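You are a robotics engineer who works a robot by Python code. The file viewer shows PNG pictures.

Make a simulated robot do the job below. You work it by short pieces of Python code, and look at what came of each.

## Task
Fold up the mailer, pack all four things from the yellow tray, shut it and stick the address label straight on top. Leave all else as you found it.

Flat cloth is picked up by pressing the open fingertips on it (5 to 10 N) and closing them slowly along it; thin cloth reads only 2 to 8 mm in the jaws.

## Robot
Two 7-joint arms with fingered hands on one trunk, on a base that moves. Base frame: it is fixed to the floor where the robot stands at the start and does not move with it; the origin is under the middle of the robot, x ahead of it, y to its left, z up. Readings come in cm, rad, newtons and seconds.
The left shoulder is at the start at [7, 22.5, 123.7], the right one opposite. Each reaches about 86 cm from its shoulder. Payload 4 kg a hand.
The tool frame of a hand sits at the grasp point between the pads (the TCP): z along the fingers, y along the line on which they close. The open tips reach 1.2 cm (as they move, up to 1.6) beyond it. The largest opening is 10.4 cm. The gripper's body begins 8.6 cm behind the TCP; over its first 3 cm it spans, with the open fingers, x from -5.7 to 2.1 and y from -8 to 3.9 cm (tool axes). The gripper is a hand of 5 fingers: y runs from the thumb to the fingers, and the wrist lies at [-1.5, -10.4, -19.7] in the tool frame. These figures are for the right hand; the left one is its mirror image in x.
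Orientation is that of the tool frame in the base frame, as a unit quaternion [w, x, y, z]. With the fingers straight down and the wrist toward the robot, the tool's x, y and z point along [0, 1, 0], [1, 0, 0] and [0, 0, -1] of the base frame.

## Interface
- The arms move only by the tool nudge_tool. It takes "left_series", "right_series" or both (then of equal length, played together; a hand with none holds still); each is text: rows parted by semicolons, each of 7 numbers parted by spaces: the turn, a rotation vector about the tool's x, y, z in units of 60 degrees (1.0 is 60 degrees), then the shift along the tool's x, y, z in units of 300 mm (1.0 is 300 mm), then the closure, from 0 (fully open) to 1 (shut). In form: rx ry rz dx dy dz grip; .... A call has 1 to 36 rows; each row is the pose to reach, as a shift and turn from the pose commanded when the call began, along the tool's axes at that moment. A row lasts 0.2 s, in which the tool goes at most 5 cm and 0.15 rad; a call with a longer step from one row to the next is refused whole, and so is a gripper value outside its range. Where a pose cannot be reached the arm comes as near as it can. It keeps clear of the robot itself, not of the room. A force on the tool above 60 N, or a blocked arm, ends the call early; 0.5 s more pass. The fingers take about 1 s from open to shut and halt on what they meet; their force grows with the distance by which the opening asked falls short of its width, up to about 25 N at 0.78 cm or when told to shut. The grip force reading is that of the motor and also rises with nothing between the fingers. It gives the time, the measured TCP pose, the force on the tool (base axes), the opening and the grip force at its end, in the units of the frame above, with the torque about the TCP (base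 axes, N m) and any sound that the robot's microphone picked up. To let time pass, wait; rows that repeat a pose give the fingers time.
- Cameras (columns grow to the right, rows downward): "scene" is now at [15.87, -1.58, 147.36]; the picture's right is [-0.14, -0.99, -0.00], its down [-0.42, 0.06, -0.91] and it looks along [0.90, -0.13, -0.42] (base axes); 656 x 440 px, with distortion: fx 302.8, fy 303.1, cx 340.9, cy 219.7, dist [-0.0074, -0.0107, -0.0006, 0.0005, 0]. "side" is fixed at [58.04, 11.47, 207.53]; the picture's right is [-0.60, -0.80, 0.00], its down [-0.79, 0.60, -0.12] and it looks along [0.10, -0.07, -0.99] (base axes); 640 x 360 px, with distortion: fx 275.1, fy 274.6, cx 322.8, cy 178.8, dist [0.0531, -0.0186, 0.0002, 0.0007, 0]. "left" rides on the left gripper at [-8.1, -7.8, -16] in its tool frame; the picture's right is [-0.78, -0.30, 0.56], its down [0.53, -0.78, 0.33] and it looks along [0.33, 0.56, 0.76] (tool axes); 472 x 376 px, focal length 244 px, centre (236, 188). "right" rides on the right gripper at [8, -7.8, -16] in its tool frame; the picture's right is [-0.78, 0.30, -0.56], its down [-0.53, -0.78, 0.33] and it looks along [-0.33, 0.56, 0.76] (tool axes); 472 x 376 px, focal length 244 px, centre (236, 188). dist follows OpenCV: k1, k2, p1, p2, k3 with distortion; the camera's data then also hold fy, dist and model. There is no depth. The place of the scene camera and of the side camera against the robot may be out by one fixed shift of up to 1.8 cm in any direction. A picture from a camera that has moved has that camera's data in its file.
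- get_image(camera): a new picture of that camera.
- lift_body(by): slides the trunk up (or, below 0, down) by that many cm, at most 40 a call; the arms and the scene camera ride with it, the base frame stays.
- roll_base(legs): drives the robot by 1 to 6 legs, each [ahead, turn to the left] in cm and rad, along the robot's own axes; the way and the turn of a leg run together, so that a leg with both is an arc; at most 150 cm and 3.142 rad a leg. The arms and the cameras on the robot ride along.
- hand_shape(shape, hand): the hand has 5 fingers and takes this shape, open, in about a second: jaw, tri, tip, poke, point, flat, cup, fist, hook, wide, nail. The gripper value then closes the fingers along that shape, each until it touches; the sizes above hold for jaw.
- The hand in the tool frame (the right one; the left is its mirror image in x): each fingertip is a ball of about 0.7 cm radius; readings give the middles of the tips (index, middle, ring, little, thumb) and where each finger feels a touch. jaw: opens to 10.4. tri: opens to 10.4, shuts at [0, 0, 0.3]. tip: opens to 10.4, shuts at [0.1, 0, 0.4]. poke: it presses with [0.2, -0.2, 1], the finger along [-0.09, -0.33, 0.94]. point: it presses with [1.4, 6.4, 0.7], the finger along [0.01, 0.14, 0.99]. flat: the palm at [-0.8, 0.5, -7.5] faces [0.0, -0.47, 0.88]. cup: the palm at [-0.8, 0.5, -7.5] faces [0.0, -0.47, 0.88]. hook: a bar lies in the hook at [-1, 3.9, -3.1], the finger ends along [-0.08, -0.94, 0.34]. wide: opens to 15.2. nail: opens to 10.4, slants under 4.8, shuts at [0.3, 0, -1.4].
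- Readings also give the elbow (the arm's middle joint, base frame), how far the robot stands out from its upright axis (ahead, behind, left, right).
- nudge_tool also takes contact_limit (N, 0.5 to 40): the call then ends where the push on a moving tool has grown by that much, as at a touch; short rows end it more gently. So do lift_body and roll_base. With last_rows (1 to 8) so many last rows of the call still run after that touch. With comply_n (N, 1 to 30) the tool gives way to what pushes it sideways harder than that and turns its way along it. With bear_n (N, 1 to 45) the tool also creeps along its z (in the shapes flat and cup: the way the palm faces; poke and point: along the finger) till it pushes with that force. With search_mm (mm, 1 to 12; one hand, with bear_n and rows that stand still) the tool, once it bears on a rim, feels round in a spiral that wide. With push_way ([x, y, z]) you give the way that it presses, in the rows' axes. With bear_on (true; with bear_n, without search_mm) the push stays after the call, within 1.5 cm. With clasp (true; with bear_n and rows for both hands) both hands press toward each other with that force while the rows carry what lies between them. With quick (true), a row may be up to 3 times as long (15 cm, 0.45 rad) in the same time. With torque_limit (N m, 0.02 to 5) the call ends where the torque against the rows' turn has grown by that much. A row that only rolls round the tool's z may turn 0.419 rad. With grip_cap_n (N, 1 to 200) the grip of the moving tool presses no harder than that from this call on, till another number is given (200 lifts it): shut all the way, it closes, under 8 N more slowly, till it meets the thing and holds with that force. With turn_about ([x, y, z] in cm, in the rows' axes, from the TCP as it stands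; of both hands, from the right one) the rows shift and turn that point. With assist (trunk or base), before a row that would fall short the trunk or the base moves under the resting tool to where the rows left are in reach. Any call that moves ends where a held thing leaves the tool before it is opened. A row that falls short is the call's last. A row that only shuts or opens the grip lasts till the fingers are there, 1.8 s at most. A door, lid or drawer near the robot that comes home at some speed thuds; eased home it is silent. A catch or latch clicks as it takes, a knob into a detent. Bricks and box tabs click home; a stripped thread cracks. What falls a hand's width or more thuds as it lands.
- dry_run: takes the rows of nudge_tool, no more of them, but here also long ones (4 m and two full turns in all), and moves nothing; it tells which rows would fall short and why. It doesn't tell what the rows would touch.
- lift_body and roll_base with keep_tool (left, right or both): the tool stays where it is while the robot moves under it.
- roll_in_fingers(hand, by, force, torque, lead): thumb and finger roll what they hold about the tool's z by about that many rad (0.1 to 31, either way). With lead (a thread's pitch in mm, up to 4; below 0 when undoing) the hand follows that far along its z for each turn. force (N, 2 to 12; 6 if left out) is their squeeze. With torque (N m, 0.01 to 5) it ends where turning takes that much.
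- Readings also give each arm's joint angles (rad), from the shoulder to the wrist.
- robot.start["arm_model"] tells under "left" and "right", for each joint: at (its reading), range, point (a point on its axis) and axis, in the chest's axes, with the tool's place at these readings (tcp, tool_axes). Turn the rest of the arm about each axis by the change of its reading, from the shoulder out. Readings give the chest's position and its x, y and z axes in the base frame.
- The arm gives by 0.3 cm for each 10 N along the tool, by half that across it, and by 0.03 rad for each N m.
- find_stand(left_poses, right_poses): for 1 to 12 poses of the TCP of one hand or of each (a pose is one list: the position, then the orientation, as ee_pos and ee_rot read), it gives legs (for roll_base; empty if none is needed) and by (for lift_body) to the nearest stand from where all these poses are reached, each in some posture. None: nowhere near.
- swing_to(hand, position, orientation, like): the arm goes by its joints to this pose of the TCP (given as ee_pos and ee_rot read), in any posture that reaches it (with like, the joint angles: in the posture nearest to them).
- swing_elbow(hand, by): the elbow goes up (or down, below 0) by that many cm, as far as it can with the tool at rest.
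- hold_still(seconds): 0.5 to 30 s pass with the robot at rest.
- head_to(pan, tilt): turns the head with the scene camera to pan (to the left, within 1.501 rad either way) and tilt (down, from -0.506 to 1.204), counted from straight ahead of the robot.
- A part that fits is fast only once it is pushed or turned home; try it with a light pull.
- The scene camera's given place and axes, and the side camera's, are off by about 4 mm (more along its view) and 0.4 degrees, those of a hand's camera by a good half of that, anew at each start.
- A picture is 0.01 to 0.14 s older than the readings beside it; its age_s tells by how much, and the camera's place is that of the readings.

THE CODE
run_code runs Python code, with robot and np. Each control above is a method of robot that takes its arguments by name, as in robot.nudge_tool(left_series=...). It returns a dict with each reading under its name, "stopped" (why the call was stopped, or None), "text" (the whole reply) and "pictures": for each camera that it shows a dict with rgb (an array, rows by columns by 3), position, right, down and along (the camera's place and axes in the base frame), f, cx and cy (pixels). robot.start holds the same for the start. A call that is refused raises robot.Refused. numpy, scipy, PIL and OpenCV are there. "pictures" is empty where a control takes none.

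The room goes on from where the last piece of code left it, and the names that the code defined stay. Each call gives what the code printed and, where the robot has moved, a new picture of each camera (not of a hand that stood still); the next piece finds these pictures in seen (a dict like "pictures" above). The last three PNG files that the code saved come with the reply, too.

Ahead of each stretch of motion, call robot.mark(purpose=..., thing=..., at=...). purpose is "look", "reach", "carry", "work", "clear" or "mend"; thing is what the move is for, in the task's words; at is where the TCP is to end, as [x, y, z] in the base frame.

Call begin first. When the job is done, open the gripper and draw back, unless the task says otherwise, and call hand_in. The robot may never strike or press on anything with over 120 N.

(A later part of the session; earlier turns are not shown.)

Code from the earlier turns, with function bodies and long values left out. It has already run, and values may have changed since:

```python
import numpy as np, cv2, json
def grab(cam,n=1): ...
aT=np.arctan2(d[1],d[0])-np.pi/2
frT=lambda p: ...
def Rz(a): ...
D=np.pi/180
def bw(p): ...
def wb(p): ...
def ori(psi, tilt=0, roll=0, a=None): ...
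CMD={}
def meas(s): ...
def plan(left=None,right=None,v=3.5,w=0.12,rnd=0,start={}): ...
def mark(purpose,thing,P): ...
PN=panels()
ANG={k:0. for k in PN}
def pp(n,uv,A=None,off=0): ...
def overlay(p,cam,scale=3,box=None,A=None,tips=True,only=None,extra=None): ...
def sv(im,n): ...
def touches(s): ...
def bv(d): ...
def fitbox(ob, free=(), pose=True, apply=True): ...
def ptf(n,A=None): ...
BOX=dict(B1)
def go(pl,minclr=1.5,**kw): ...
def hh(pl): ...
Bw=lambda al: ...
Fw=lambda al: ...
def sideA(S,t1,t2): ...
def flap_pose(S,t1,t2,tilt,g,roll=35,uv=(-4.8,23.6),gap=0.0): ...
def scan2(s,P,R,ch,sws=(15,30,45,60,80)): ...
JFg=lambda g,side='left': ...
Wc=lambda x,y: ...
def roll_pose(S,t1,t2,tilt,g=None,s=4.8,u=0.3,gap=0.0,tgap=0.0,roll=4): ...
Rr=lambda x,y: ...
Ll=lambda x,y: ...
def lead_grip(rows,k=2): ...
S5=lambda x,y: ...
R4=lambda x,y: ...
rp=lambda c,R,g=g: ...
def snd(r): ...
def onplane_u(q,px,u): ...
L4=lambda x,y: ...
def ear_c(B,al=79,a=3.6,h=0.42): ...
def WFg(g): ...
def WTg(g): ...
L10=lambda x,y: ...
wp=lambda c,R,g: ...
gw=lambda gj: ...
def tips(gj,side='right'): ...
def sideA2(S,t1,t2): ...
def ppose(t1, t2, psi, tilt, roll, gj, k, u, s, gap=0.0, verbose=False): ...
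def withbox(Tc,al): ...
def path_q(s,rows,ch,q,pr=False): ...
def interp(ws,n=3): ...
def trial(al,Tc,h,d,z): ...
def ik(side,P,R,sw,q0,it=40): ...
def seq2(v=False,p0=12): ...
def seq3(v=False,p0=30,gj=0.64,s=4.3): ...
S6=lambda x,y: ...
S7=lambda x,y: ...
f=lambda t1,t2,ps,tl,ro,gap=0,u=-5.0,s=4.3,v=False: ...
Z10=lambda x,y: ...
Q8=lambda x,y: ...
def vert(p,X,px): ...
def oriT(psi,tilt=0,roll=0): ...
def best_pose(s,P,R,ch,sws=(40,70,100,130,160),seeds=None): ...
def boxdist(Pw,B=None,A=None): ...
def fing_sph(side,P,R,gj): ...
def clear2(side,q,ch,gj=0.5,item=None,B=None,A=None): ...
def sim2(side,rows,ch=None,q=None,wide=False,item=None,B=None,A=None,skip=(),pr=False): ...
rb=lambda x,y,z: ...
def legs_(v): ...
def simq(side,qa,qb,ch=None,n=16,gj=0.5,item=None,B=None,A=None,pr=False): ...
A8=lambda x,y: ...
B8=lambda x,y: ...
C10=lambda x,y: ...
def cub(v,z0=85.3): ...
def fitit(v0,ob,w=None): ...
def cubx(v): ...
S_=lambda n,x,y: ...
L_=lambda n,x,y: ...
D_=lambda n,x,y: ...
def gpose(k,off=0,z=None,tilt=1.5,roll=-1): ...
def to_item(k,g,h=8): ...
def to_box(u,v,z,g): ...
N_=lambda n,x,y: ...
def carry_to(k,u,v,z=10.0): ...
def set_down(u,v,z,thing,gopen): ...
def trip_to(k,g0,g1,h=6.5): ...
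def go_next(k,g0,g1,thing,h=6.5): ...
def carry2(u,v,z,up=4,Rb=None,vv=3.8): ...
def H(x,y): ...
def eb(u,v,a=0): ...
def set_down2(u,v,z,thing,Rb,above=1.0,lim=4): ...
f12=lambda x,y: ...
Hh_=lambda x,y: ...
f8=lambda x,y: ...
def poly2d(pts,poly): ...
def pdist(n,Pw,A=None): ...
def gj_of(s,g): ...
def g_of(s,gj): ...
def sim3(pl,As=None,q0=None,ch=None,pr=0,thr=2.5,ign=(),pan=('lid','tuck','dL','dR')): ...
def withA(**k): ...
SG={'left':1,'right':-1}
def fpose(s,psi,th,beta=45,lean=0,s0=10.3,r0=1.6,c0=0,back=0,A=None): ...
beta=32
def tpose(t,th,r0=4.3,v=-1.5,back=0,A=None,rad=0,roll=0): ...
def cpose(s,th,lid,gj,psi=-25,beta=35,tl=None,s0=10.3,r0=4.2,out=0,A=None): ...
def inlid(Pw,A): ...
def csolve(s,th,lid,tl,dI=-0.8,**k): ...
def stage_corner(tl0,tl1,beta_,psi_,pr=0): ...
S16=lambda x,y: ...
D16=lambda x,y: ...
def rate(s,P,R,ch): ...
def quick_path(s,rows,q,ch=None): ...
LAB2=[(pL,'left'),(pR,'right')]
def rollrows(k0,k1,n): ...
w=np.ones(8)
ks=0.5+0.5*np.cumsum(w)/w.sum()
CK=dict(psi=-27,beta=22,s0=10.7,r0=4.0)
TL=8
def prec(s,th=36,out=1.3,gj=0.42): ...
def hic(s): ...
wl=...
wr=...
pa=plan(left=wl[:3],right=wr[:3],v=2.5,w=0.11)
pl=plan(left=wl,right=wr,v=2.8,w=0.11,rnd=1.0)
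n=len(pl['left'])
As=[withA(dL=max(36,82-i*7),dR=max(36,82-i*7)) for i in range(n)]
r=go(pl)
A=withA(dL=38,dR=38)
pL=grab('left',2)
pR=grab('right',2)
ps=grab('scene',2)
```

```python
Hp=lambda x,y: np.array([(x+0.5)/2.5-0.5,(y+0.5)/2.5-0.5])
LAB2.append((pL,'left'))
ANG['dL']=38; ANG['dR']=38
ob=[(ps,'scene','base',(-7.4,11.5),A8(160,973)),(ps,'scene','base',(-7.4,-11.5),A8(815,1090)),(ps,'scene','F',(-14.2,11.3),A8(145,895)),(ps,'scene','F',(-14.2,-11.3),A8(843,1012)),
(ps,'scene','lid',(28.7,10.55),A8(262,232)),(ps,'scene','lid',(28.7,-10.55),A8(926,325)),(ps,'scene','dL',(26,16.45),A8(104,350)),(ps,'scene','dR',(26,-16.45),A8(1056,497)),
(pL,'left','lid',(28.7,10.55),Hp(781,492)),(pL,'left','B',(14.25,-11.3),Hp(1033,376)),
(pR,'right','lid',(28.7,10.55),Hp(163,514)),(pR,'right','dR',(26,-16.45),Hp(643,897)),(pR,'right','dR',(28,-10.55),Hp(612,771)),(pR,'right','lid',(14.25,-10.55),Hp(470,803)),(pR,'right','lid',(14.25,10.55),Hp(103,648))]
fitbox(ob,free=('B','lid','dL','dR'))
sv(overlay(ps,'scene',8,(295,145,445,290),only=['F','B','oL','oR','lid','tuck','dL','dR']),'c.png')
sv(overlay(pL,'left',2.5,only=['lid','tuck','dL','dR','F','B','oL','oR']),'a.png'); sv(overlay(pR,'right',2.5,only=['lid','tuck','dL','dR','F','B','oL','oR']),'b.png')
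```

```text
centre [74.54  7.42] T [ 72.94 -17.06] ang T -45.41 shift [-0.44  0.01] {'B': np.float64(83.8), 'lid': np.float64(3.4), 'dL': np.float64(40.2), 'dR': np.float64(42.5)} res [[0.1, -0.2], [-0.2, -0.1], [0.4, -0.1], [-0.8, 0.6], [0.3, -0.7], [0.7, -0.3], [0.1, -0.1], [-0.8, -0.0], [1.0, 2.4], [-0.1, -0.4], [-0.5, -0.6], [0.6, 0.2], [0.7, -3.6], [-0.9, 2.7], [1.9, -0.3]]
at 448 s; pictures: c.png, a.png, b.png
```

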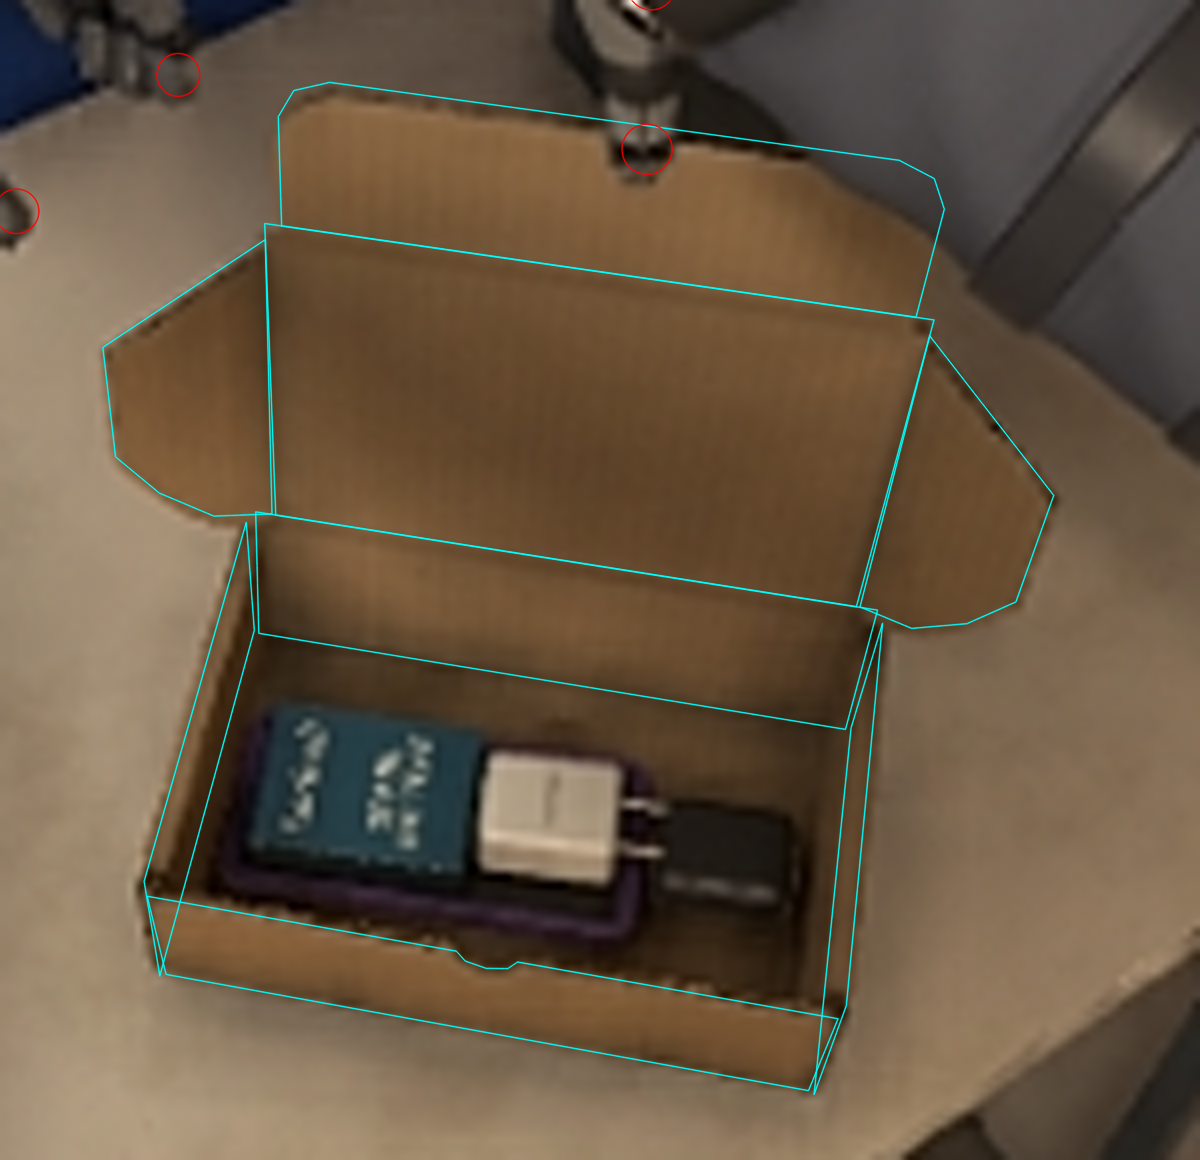

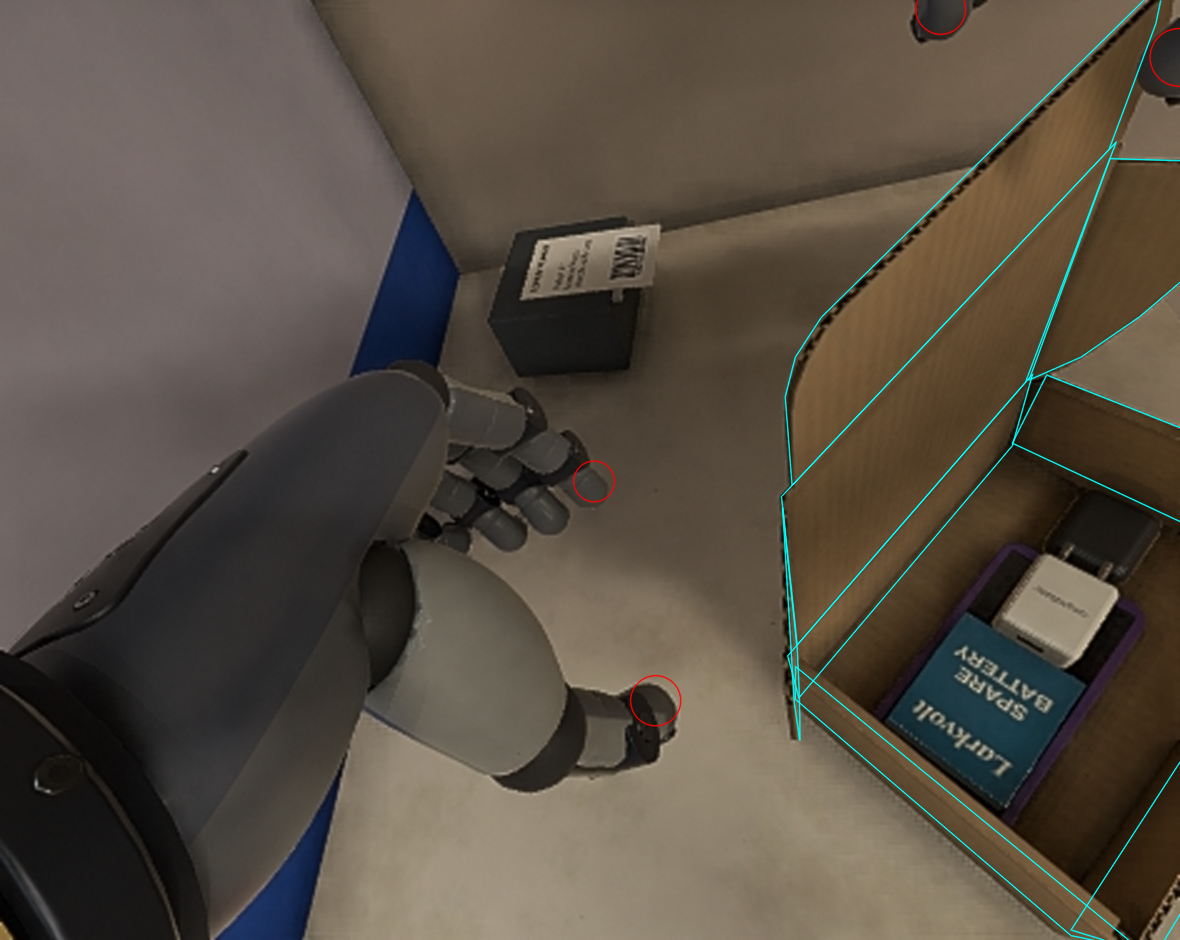

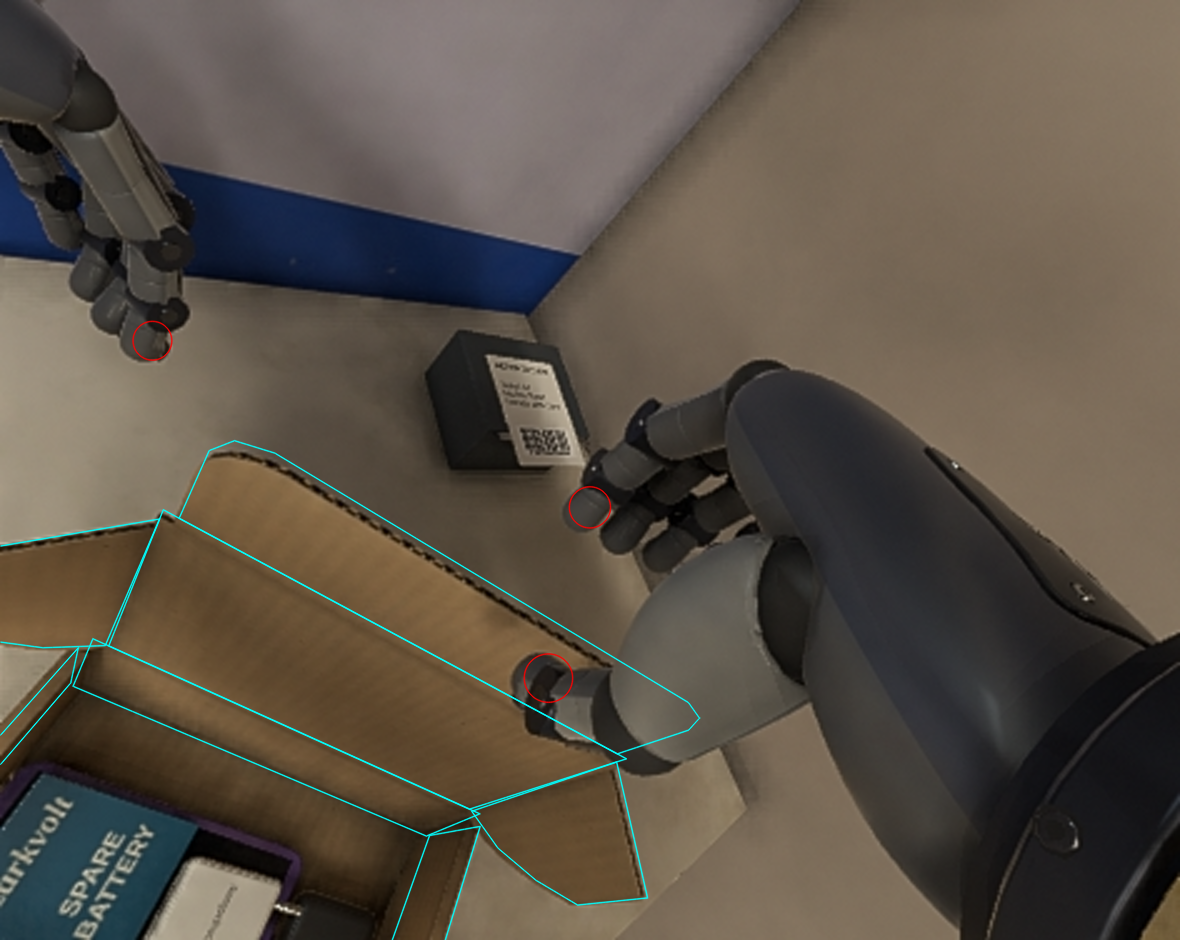

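```python
PN['tuck']=('lid',(28.35,0),(0,-1,0),[(28.35,-10),(33.0,-10),(34.1,-9.5),(34.55,-8.4),(34.55,8.4),(34.1,9.5),(33.0,10),(28.35,10)])
PN['lid']=('B',(14.25,0),(0,-1,0),[(14.25,-10.55),(28.5,-10.55),(28.5,10.55),(14.25,10.55)])
def tpose(t,th,r0=4.3,v=-0.5,back=0,A=None,rad=0,roll=0):
    A=dict(A or ANG); A['tuck']=th; R=ori(0,t,roll); X=pp('tuck',[28.35+r0,v],A)[0]; Rl,_=ptf('lid',A)
    return bw(X-Rl[:,0]*rad)-R@np.array([0,0,0.35+back]),R
pl=plan(right=[tpose(10,0,back=2.5)+(gw(0.65),),tpose(10,0)+(gw(0.8),)],v=1.4)
pl['right']+=[pl['right'][-1][:2]+(1.0,)]
r=go(pl); snd(r); print(touches('right'))
mark('work','tuck flap of the mailer lid',tpose(72,90)[0])
pl=plan(right=[tpose(26,6,rad=0.1)+(1,),tpose(42,18,rad=0.3)+(1,)],w=0.085,v=1)
r=go(pl); snd(r); print(touches('right'),np.array(r['right_wrist_torque'])@Rz(BOX['a']))
A=withA(tuck=18)
pL=grab('left',2); ps=grab('scene',2)
sv(overlay(ps,'scene',8,(295,145,445,290),A=A,only=['F','B','oL','oR','lid','tuck','dL','dR']),'c.png')
sv(overlay(pL,'left',2.5,A=A,only=['lid','tuck','dL','dR','F','B','oL','oR']),'a.png')
```

```text
pred right 7 rows clr (17.0, 'shelf', 0) jm (0.51, 2, 6) ikerr 0.000 sw 49
 dry: every row is in reach
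t 451.4 stopped: None chest z 144.4
   right_touch : [[0.82, 0.05, 0.28], [-1.07, 0.09, 0.16], [-2.57, 0.11, -0.11], [-4.3, 0.29, -1.29], [0.07, -0.14, 0.37]]
   right joints allow a turn about the tool's z of : [1.047, -2.094]
  left box [10.62 16.56 22.53] err [ 0.11 -0.09 -0.07] rot 0.009 F [ 0.13  1.07 -1.2 ] w 5.89 gf 0.2 sw 73 clr 8.1 shelf q [ 1.07  0.54 -1.17  0.88  1.76 -0.84 -0.4 ]
  right box [ 8.97 -0.47 25.31] err [ 0.01  0.03 -0.32] rot 0.009 F [-1.07 -1.21  0.1 ] w 0.0 gf 24.9 sw 49 clr 19.3 shelf q [ 0.9   0.1  -1.06  1.33  0.09 -1.33  1.08]
   sound: []
[([0.82, 0.05, 0.28], [9.07, 0.35, 25.04]), ([-1.07, 0.09, 0.16], [9.09, -1.54, 25.17]), ([-2.57, 0.11, -0.11], [9.08, -3.03, 25.45]), ([-4.3, 0.29, -1.29], [9.06, -4.76, 26.66]), ([0.07, -0.14, 0.37], [8.9, -0.4, 24.92])]
 pred right 8 rows clr (17.4, 'board', 7) jm (0.51, 2, 0) ikerr 0.001 sw 52
 dry: every row is in reach
t 453.6 stopped: None chest z 144.4
   right_touch : [[0.69, 0.38, 0.28], [-1.14, 0.13, 0.05], [-2.62, -0.08, -0.23], [-4.28, 0.18, -1.41], [-0.07, -0.15, 0.37]]
   right joints allow a turn about the tool's z of : [0.873, -1.92]
  left box [10.56 16.56 22.57] err [ 0.04 -0.09 -0.03] rot 0.009 F [ 0.13 -0.27 -0.2 ] w 5.89 gf 0.1 sw 73 clr 8.1 shelf q [ 1.07  0.53 -1.17  0.87  1.76 -0.84 -0.41]
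  right box [ 7.47 -0.27 25.11] err [0.03 0.23 0.01] rot 0.014 F [-0.4  -0.09  1.3 ] w 0.0 gf 25.3 sw 52 clr 17.2 board q [ 0.72  0.18 -1.28  1.45 -0.63 -1.23  1.51]
   sound: []
[([0.69, 0.38, 0.28], [7.93, 0.42, 25.15]), ([-1.14, 0.13, 0.05], [7.6, -1.41, 25.17]), ([-2.62, -0.08, -0.23], [7.27, -2.89, 25.26]), ([-4.28, 0.18, -1.41], [6.69, -4.54, 26.33]), ([-0.07, -0.15, 0.37], [7.6, -0.34, 24.73])] [-0.08  0.28  0.02]
at 454 s; pictures: scene, right, side, c.png, a.png
```

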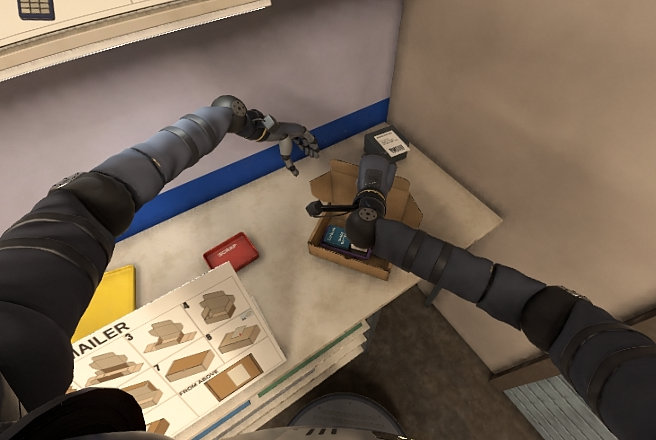

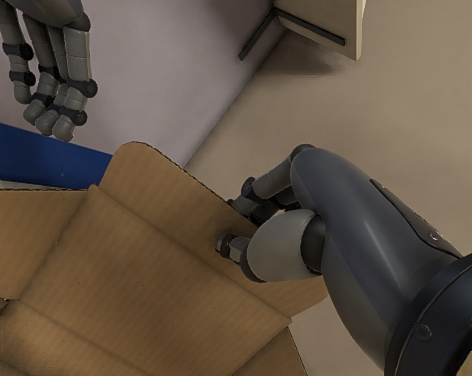

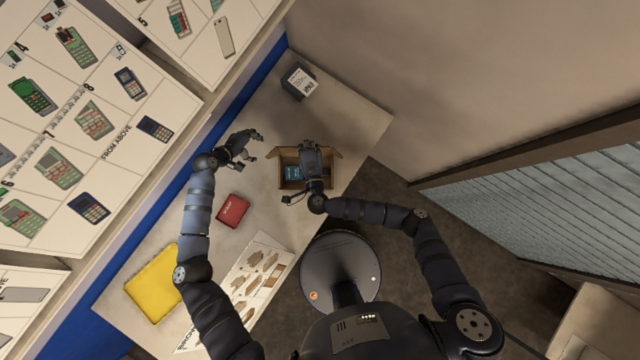

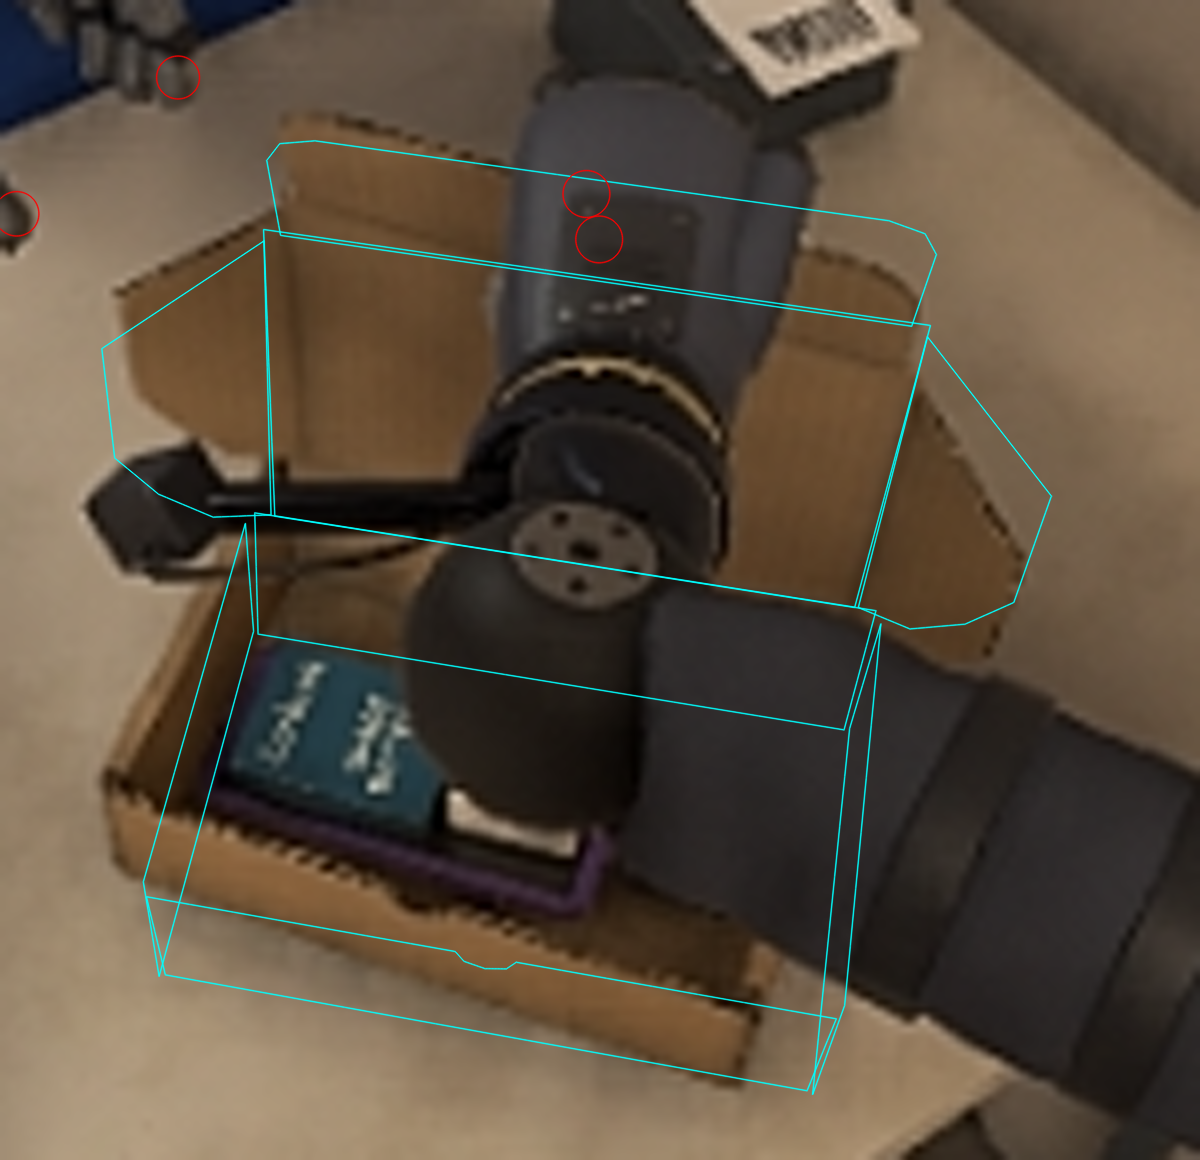

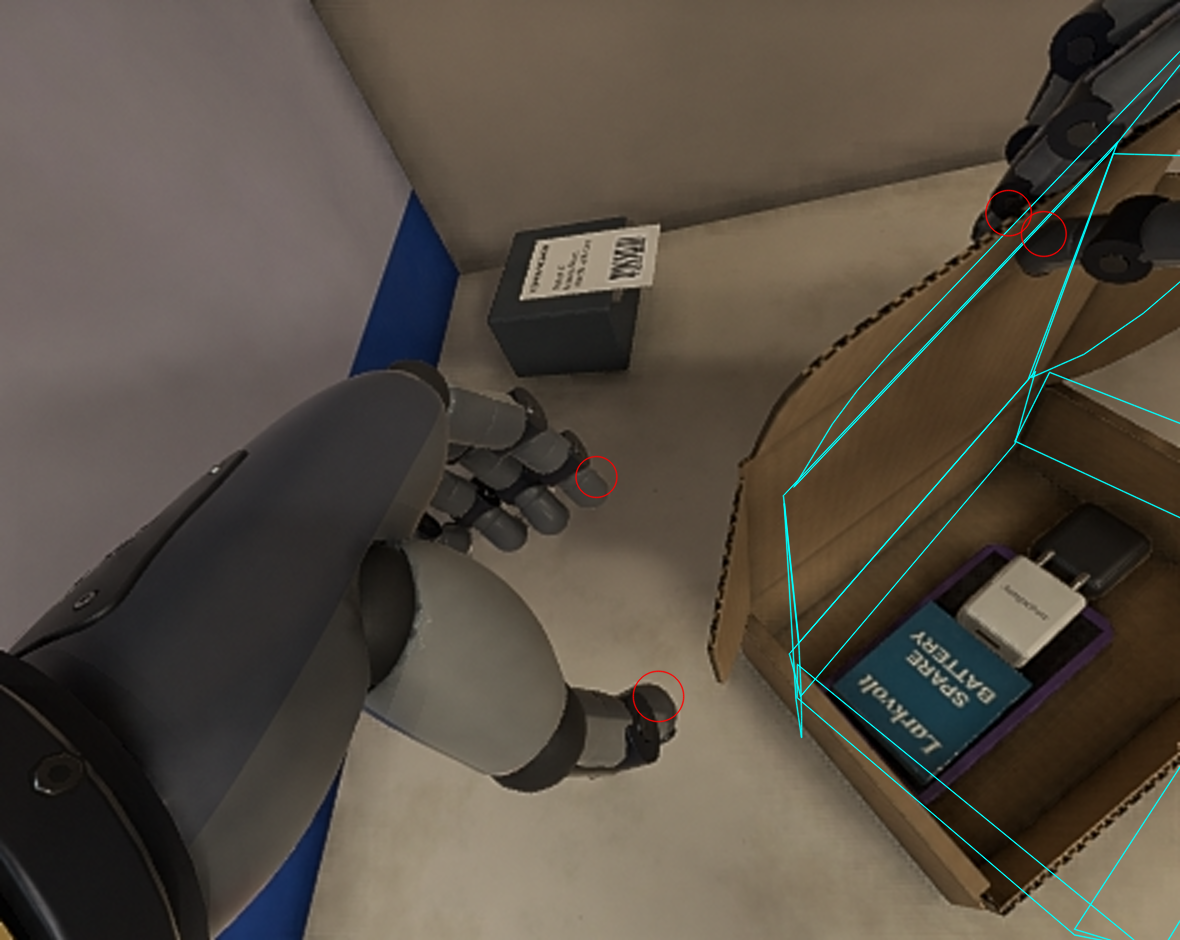

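```python
pR=grab('right',2)
ANG['tuck']=22
ob=[(ps,'scene','base',(-7.4,11.5),A8(118,868)),(ps,'scene','base',(-7.4,-11.5),A8(740,1086)),(ps,'scene','F',(-14.2,11.3),A8(108,797)),(ps,'scene','F',(-14.2,-11.3),A8(755,1012)),
(ps,'scene','dL',(26,16.45),A8(116,293)),(ps,'scene','dR',(26,-16.45),A8(1025,560)),
(pL,'left','lid',(28.5,10.55),Hp(742,462)),(pL,'left','B',(14.25,-11.3),Hp(1047,388)),(pL,'left','F',(-14.2,11.3),Hp(998,912)),(pL,'left','dL',(26,16.45),Hp(708,645)),
(pR,'right','lid',(28.5,10.55),np.array([92,186.])),(pR,'right','lid',(28.5,-10.55),np.array([291,318.])),(pR,'right','tuck',(34.55,8.4),np.array([137,141.5]))]
fitbox(ob,free=('B','lid','dL','dR','tuck','pitch'))
sv(overlay(ps,'scene',8,(295,145,445,290),only=['F','B','oL','oR','lid','tuck','dL','dR']),'c.png')
sv(overlay(pL,'left',2.5,only=['lid','tuck','dL','dR','F','B','oL','oR']),'a.png'); sv(overlay(pR,'right',2.5,only=['lid','tuck','dL','dR','F','B','oL','oR']),'b.png')
R_,t_=ptf('tuck'); print([ (((np.array(wb(meas('right')[0]+meas('right')[1]@np.array(x[0])))-t_)@R_)-[28.35,0,0]).round(2).tolist() for x in touches('right') if x])
```

```text
centre [76.88  7.78] T [ 75.27 -17.47] ang T -55.85 shift [1.93 1.36] {'B': np.float64(86.6), 'lid': np.float64(4.5), 'dL': np.float64(38.8), 'dR': np.float64(37.8), 'tuck': np.float64(23.3), 'pitch': np.float64(-1.3)} res [[0.4, -0.9], [-1.7, -1.1], [-0.8, -1.8], [-2.0, -0.7], [-0.5, -1.8], [-0.5, -1.3], [-0.7, 0.2], [0.5, -4.3], [1.6, -0.1], [0.3, -0.0], [-1.4, -4.7], [0.1, 0.8], [1.0, 5.3]]
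[[3.97, 0.16, -0.83], [3.99, -1.7, -0.85], [4.1, -3.22, -0.83], [5.18, -4.95, -1.05], [3.68, -0.65, -0.48]]
at 454 s; pictures: c.png, a.png, b.png
```

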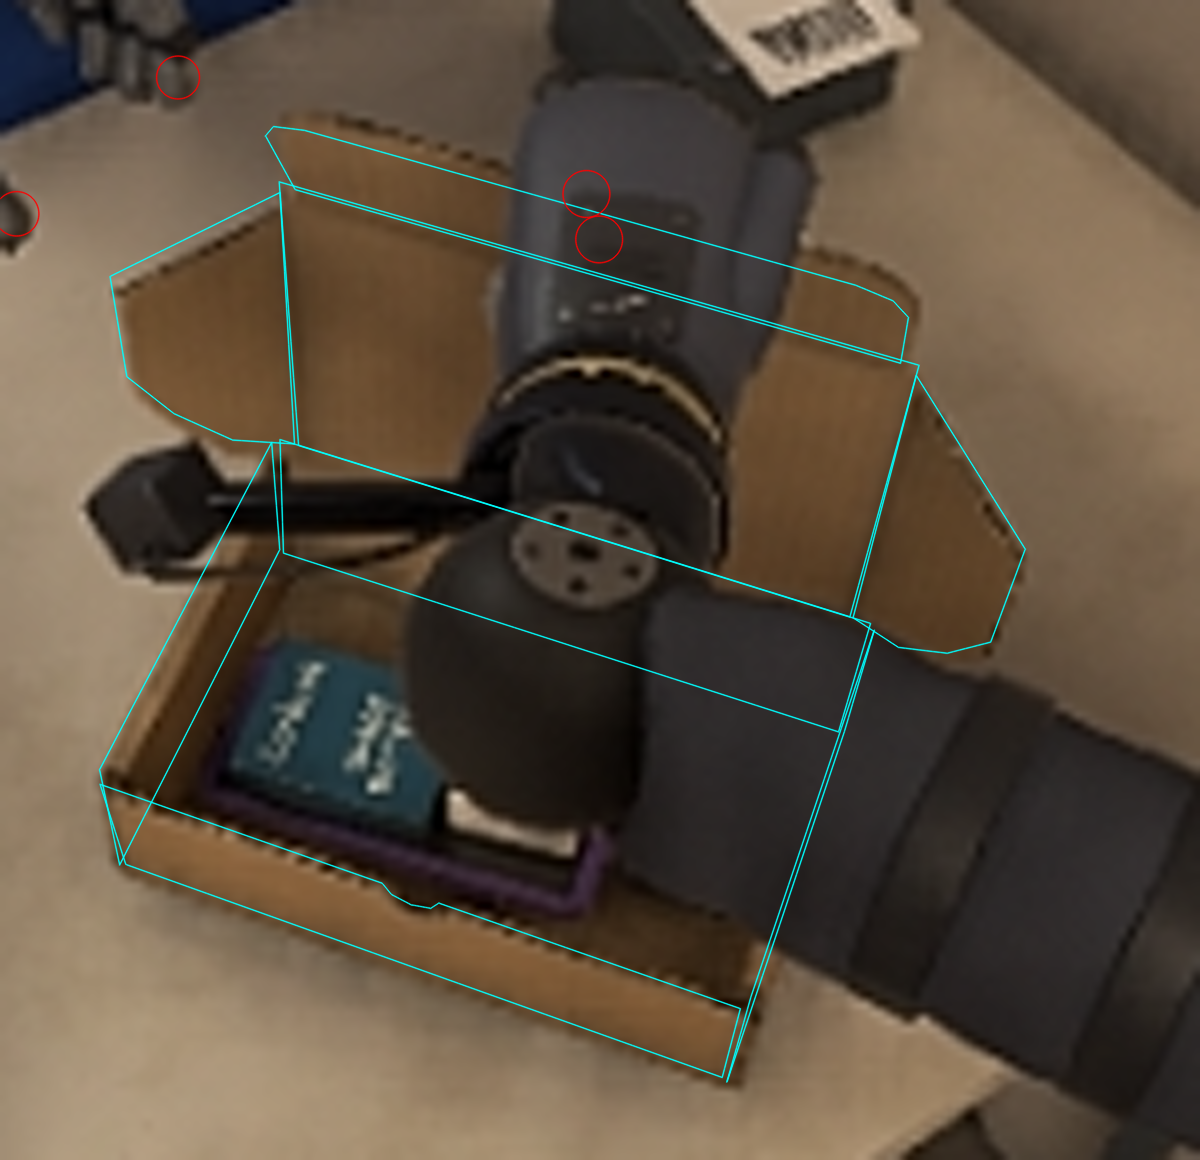

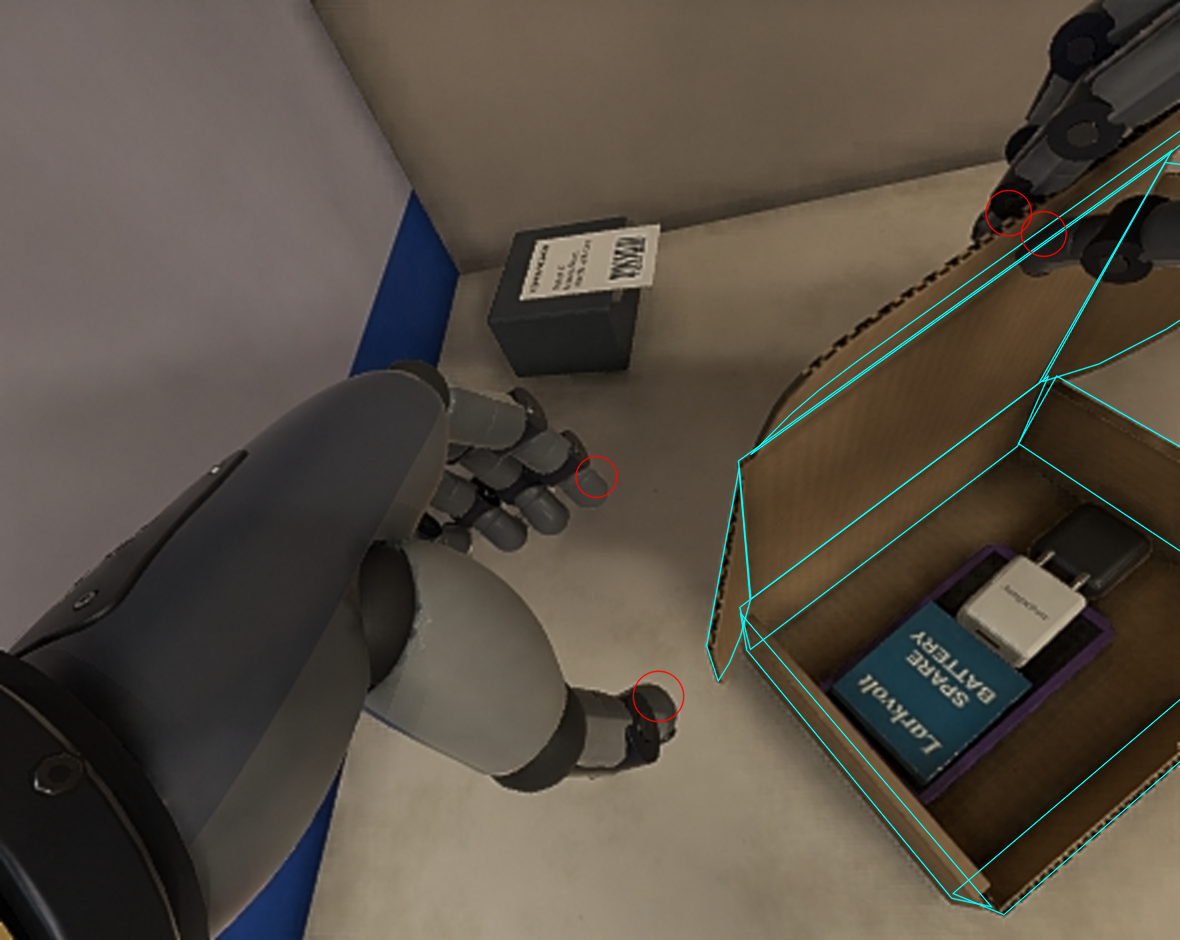

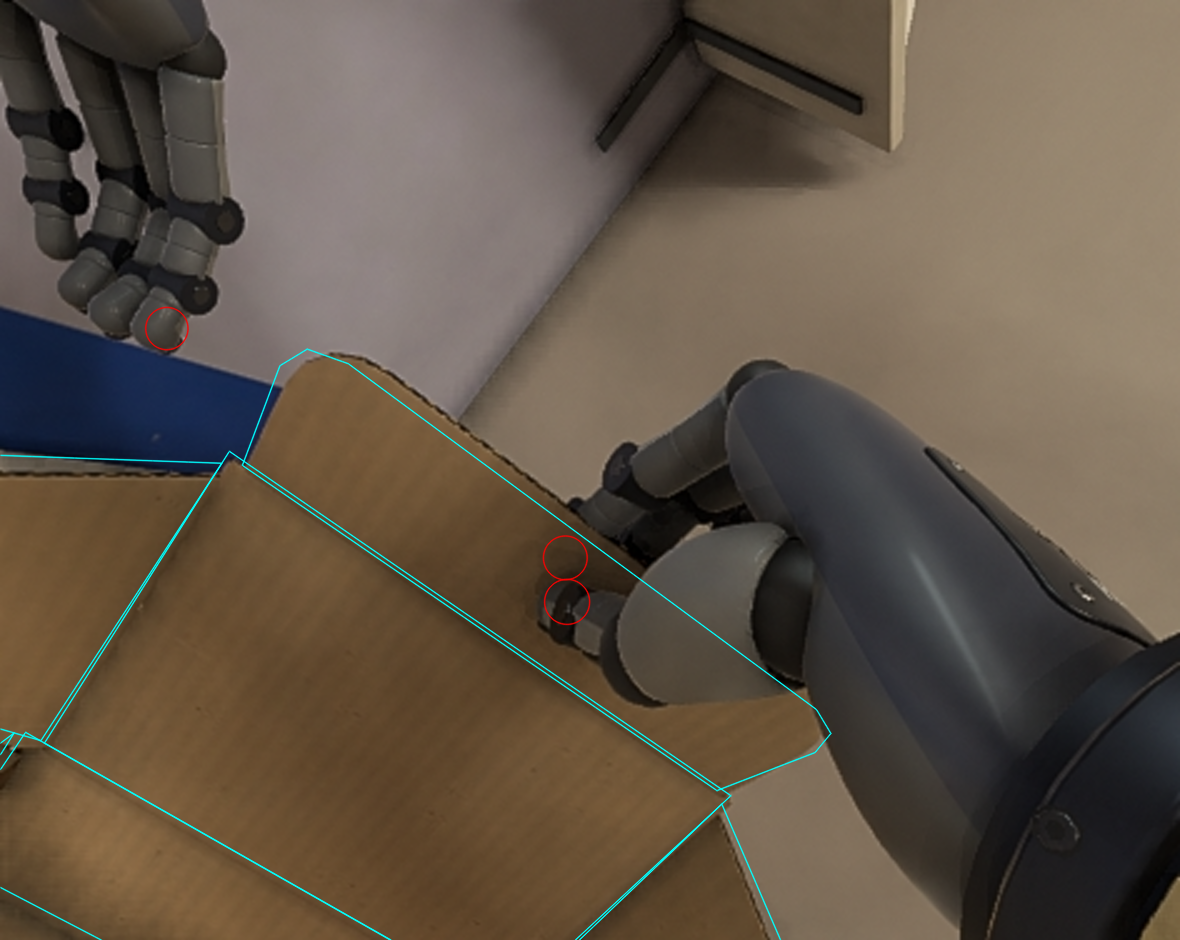

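```python
aO=aT-45.41*D; cO=frT([72.94,-17.06,85.0]); bwO=lambda p: cO+Rz(aO)@np.array(p,float); wbO=lambda p:(np.array(p)-cO)@Rz(aO)
P,R=CMD['right']; X0=wbO(P+R@[0,0,0.35]); print(X0)
C=X0-4.0*np.array([-np.sin(15*D),0,np.cos(15*D)]); print(C)
def tk(t,thw,yaw,dC=(0,0,0),r0=4.0):
    R=ori(yaw,t,0,a=aO); X=C+np.array(dC)+r0*np.array([-np.sin(thw*D),0,np.cos(thw*D)]); return bwO(X)-R@[0,0,0.35],R
pl=plan(right=[tk(48,26,5,(0,0,-0.1))+(1,),tk(55,42,10,(0,0,-0.1))+(1,)],w=0.07,v=0.6)
sim3(pl,pan=())
r=go(pl); snd(r); print(touches('right'),np.array(r['right_wrist_torque'])@Rz(aO))
pL=grab('left',2); ps=grab('scene',2); pR=grab('right',2)
A=withA(tuck=42,pitch=0)
sv(overlay(ps,'scene',8,(295,145,445,290),A=A,only=['F','B','oL','oR','lid','tuck','dL','dR']),'c.png')
sv(overlay(pL,'left',2.5,A=A,only=['lid','tuck','dL','dR','F','B','oL','oR']),'a.png')
```

```text
[ 7.67 -0.5  24.84]
[ 8.71 -0.5  20.98]
right 6 rows {} jm (0.59, 2, 0) e 0.001 dq 0.08 sw 58 [ 0.67  0.28 -1.39  1.44 -0.99 -1.09  1.82]
 hand-hand (13.2, 0, 'cam', 'cam')
 pred right 6 rows clr (17.0, 'board', 2) jm (0.59, 2, 0) ikerr 0.001 sw 58
 dry: every row is in reach
t 455.3 stopped: None chest z 144.36
   right_touch : [[0.9, 0.68, 0.43], [-1.06, 0.09, 0.09], [-2.48, -0.33, -0.18], None, [0.09, 0.04, 0.31]]
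   right joints allow a turn about the tool's z of : [1.222, -2.094]
  left box [ 5.66 16.8  22.63] err [-0.01  0.21  0.03] rot 0.009 F [-0.28 -0.46  0.4 ] w 5.89 gf 0.0 sw 73 clr 8.1 shelf q [ 1.07  0.53 -1.17  0.87  1.76 -0.84 -0.41]
  right box [ 4.01 -1.01 24.26] err [-0.1   0.18  0.21] rot 0.003 F [-0.08  1.44  6.6 ] w 0.0 gf 25.0 sw 59 clr 16.8 board q [ 0.68  0.28 -1.4   1.45 -0.98 -1.1   1.81]
   sound: []
[([0.9, 0.68, 0.43], [4.39, 0.09, 24.57]), ([-1.06, 0.09, 0.09], [4.49, -1.96, 24.28]), ([-2.48, -0.33, -0.18], [4.56, -3.45, 24.1]), None, ([0.09, 0.04, 0.31], [4.23, -0.83, 24.11])] [-0.08  0.15 -0.17]
at 455 s; pictures: scene, right, side, c.png, a.png
```

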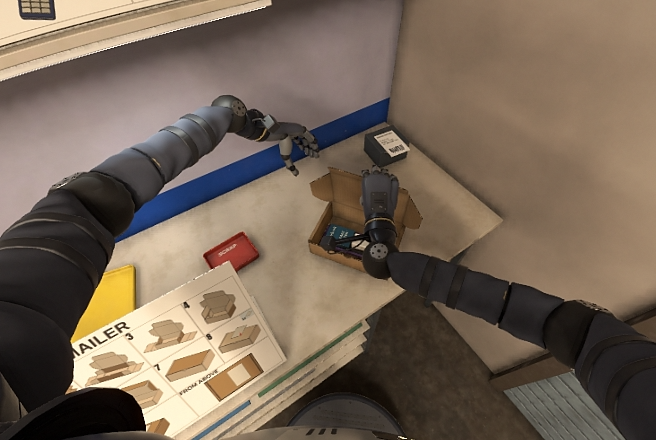

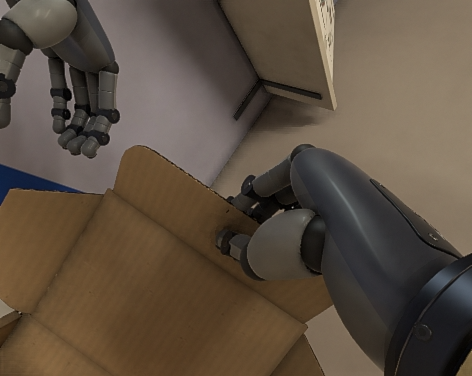

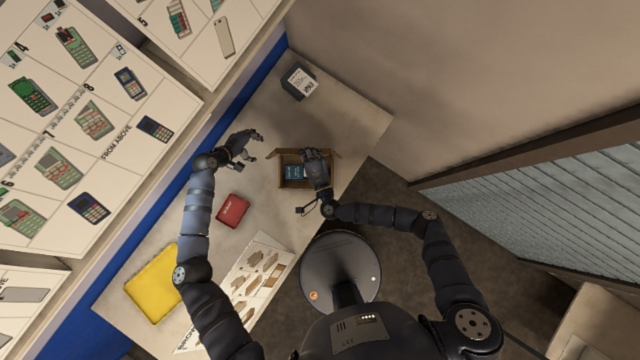

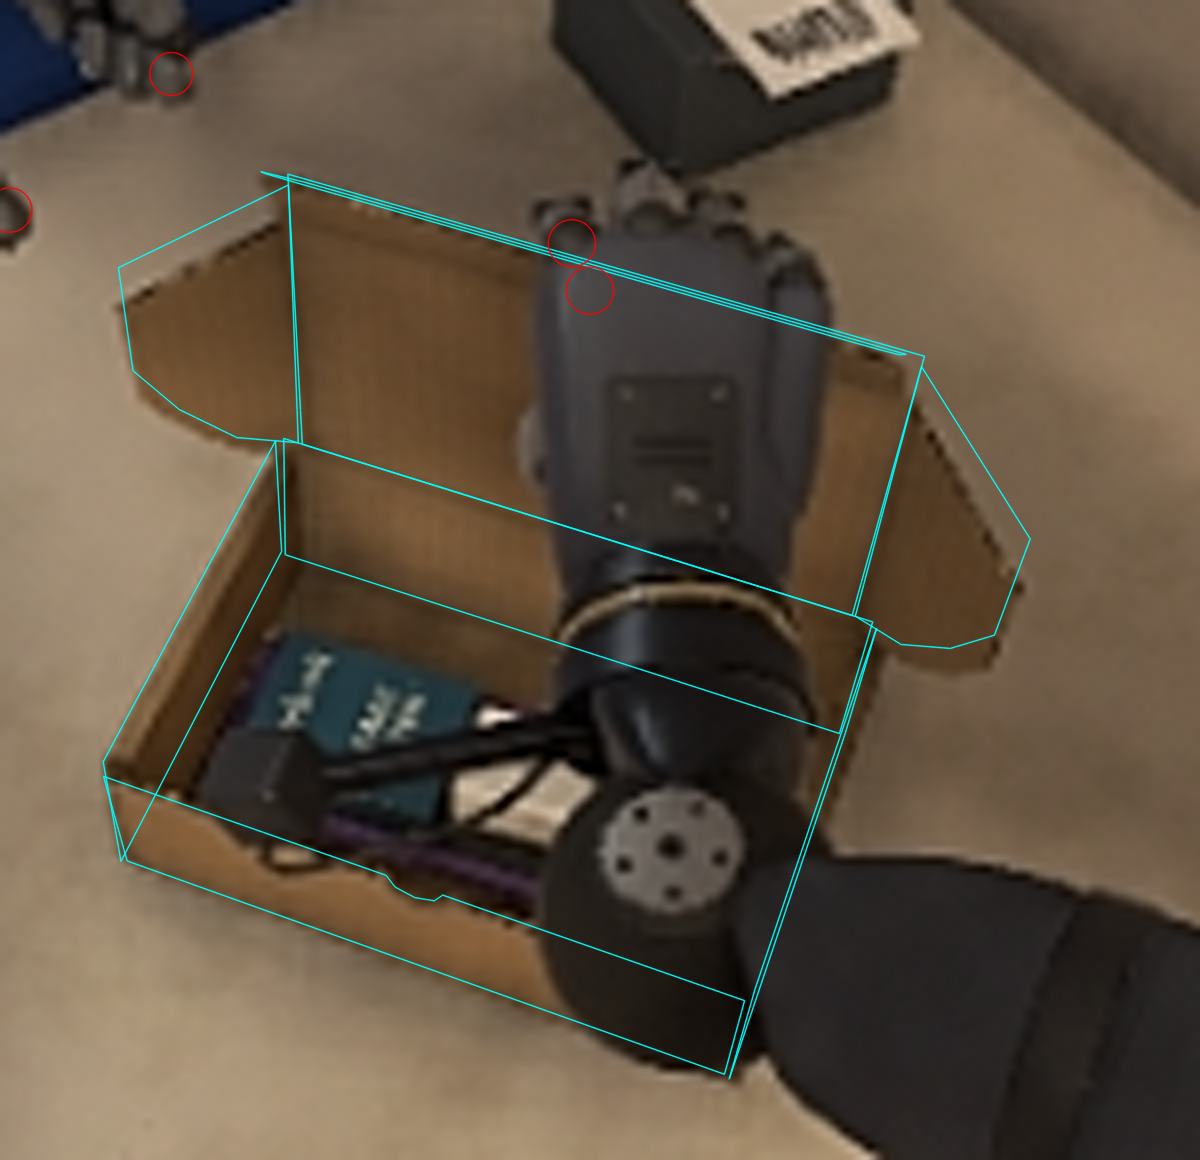

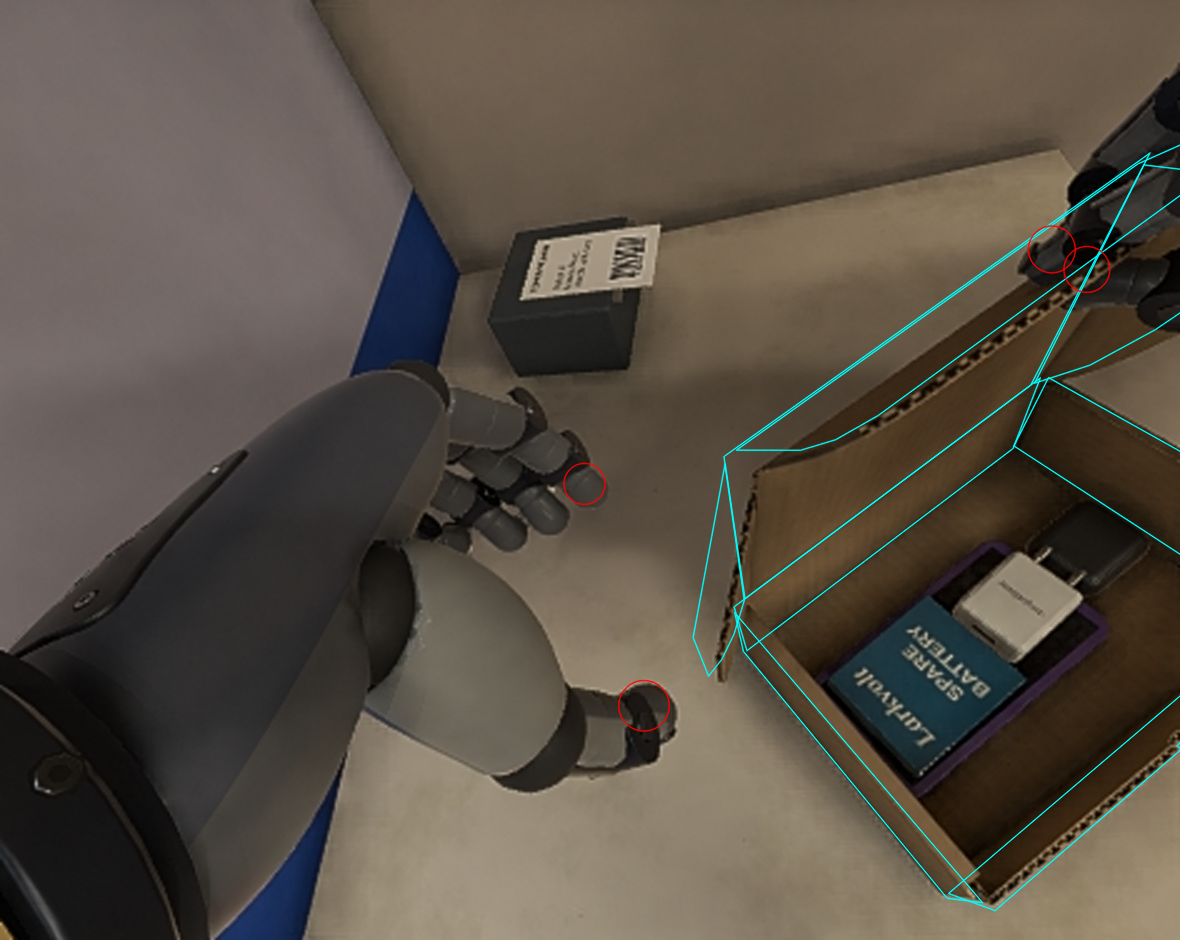

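```python
P,R=CMD['right']; X0=wb(P+R@[0,0,0.35]); print(X0)
C=X0-3.8*np.array([-np.sin(41*D),0,np.cos(41*D)]); print(C)
def tk(t,thw,yaw,dC=(0,0,0),r0=3.8):
    R=ori(yaw,t,0); X=C+np.array(dC)+r0*np.array([-np.sin(thw*D),0,np.cos(thw*D)]); return bw(X)-R@[0,0,0.35],R
pl=plan(right=[tk(62,56,14)+(1,),tk(69,71,10)+(1,),tk(75,85,8)+(1,),tk(79,97,7)+(1,)],w=0.08,v=0.7)
sim3(pl,pan=())
r=go(pl); snd(r); print(touches('right'),np.array(r['right_wrist_torque'])@Rz(BOX['a']))
pL=grab('left',2); ps=grab('scene',2); pR=grab('right',2)
ANG['pitch']=0; A=withA(tuck=92,lid=7.5)
sv(overlay(ps,'scene',8,(295,145,445,290),A=A,only=['F','B','oL','oR','lid','tuck','dL','dR']),'c.png')
sv(overlay(pL,'left',2.5,A=A,only=['lid','tuck','dL','dR','F','B','oL','oR']),'a.png')
```

```text
[ 4.37 -1.09 23.85]
[ 6.87 -1.09 20.98]
right 8 rows {} jm (0.32, 2, 7) e 0.000 dq 0.15 sw 55 [ 0.6  -0.08 -1.5   0.71 -1.44 -1.51  2.27]
 hand-hand (14.8, 0, 'I', 'I')
 pred right 8 rows clr (8.8, 'table', 7) jm (0.32, 2, 7) ikerr 0.000 sw 55
 dry: every row is in reach
t 457.4 stopped: None chest z 144.31
   right_touch : [[0.64, 0.15, 0.41], [-1.18, 0.17, 0.62], [-2.8, 0.25, 0.28], [-4.02, -0.12, -1.1], [-0.12, -0.03, 0.17]]
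   right joints allow a turn about the tool's z of : [0.175, -3.665]
  left box [ 5.61 16.82 22.67] err [-0.06  0.23  0.07] rot 0.004 F [ 0.06 -0.08  0.  ] w 5.89 gf 0.0 sw 73 clr 8.2 shelf q [ 1.07  0.53 -1.17  0.87  1.76 -0.84 -0.41]
  right box [ 2.45 -0.68 21.12] err [-0.25  0.41  0.67] rot 0.000 F [-1.43  3.56 11.2 ] w 0.0 gf 25.1 sw 55 clr 8.9 table q [ 0.6  -0.09 -1.5   0.72 -1.46 -1.51  2.27]
   sound: []
[([0.64, 0.15, 0.41], [2.8, 0.01, 21.19]), ([-1.18, 0.17, 0.62], [3.24, -1.76, 21.18]), ([-2.8, 0.25, 0.28], [3.13, -3.41, 21.33]), ([-4.02, -0.12, -1.1], [1.88, -4.81, 21.21]), ([-0.12, -0.03, 0.17], [2.63, -0.78, 21.06])] [-0.21 -0.25  0.09]
at 457 s; pictures: scene, right, side, c.png, a.png
```

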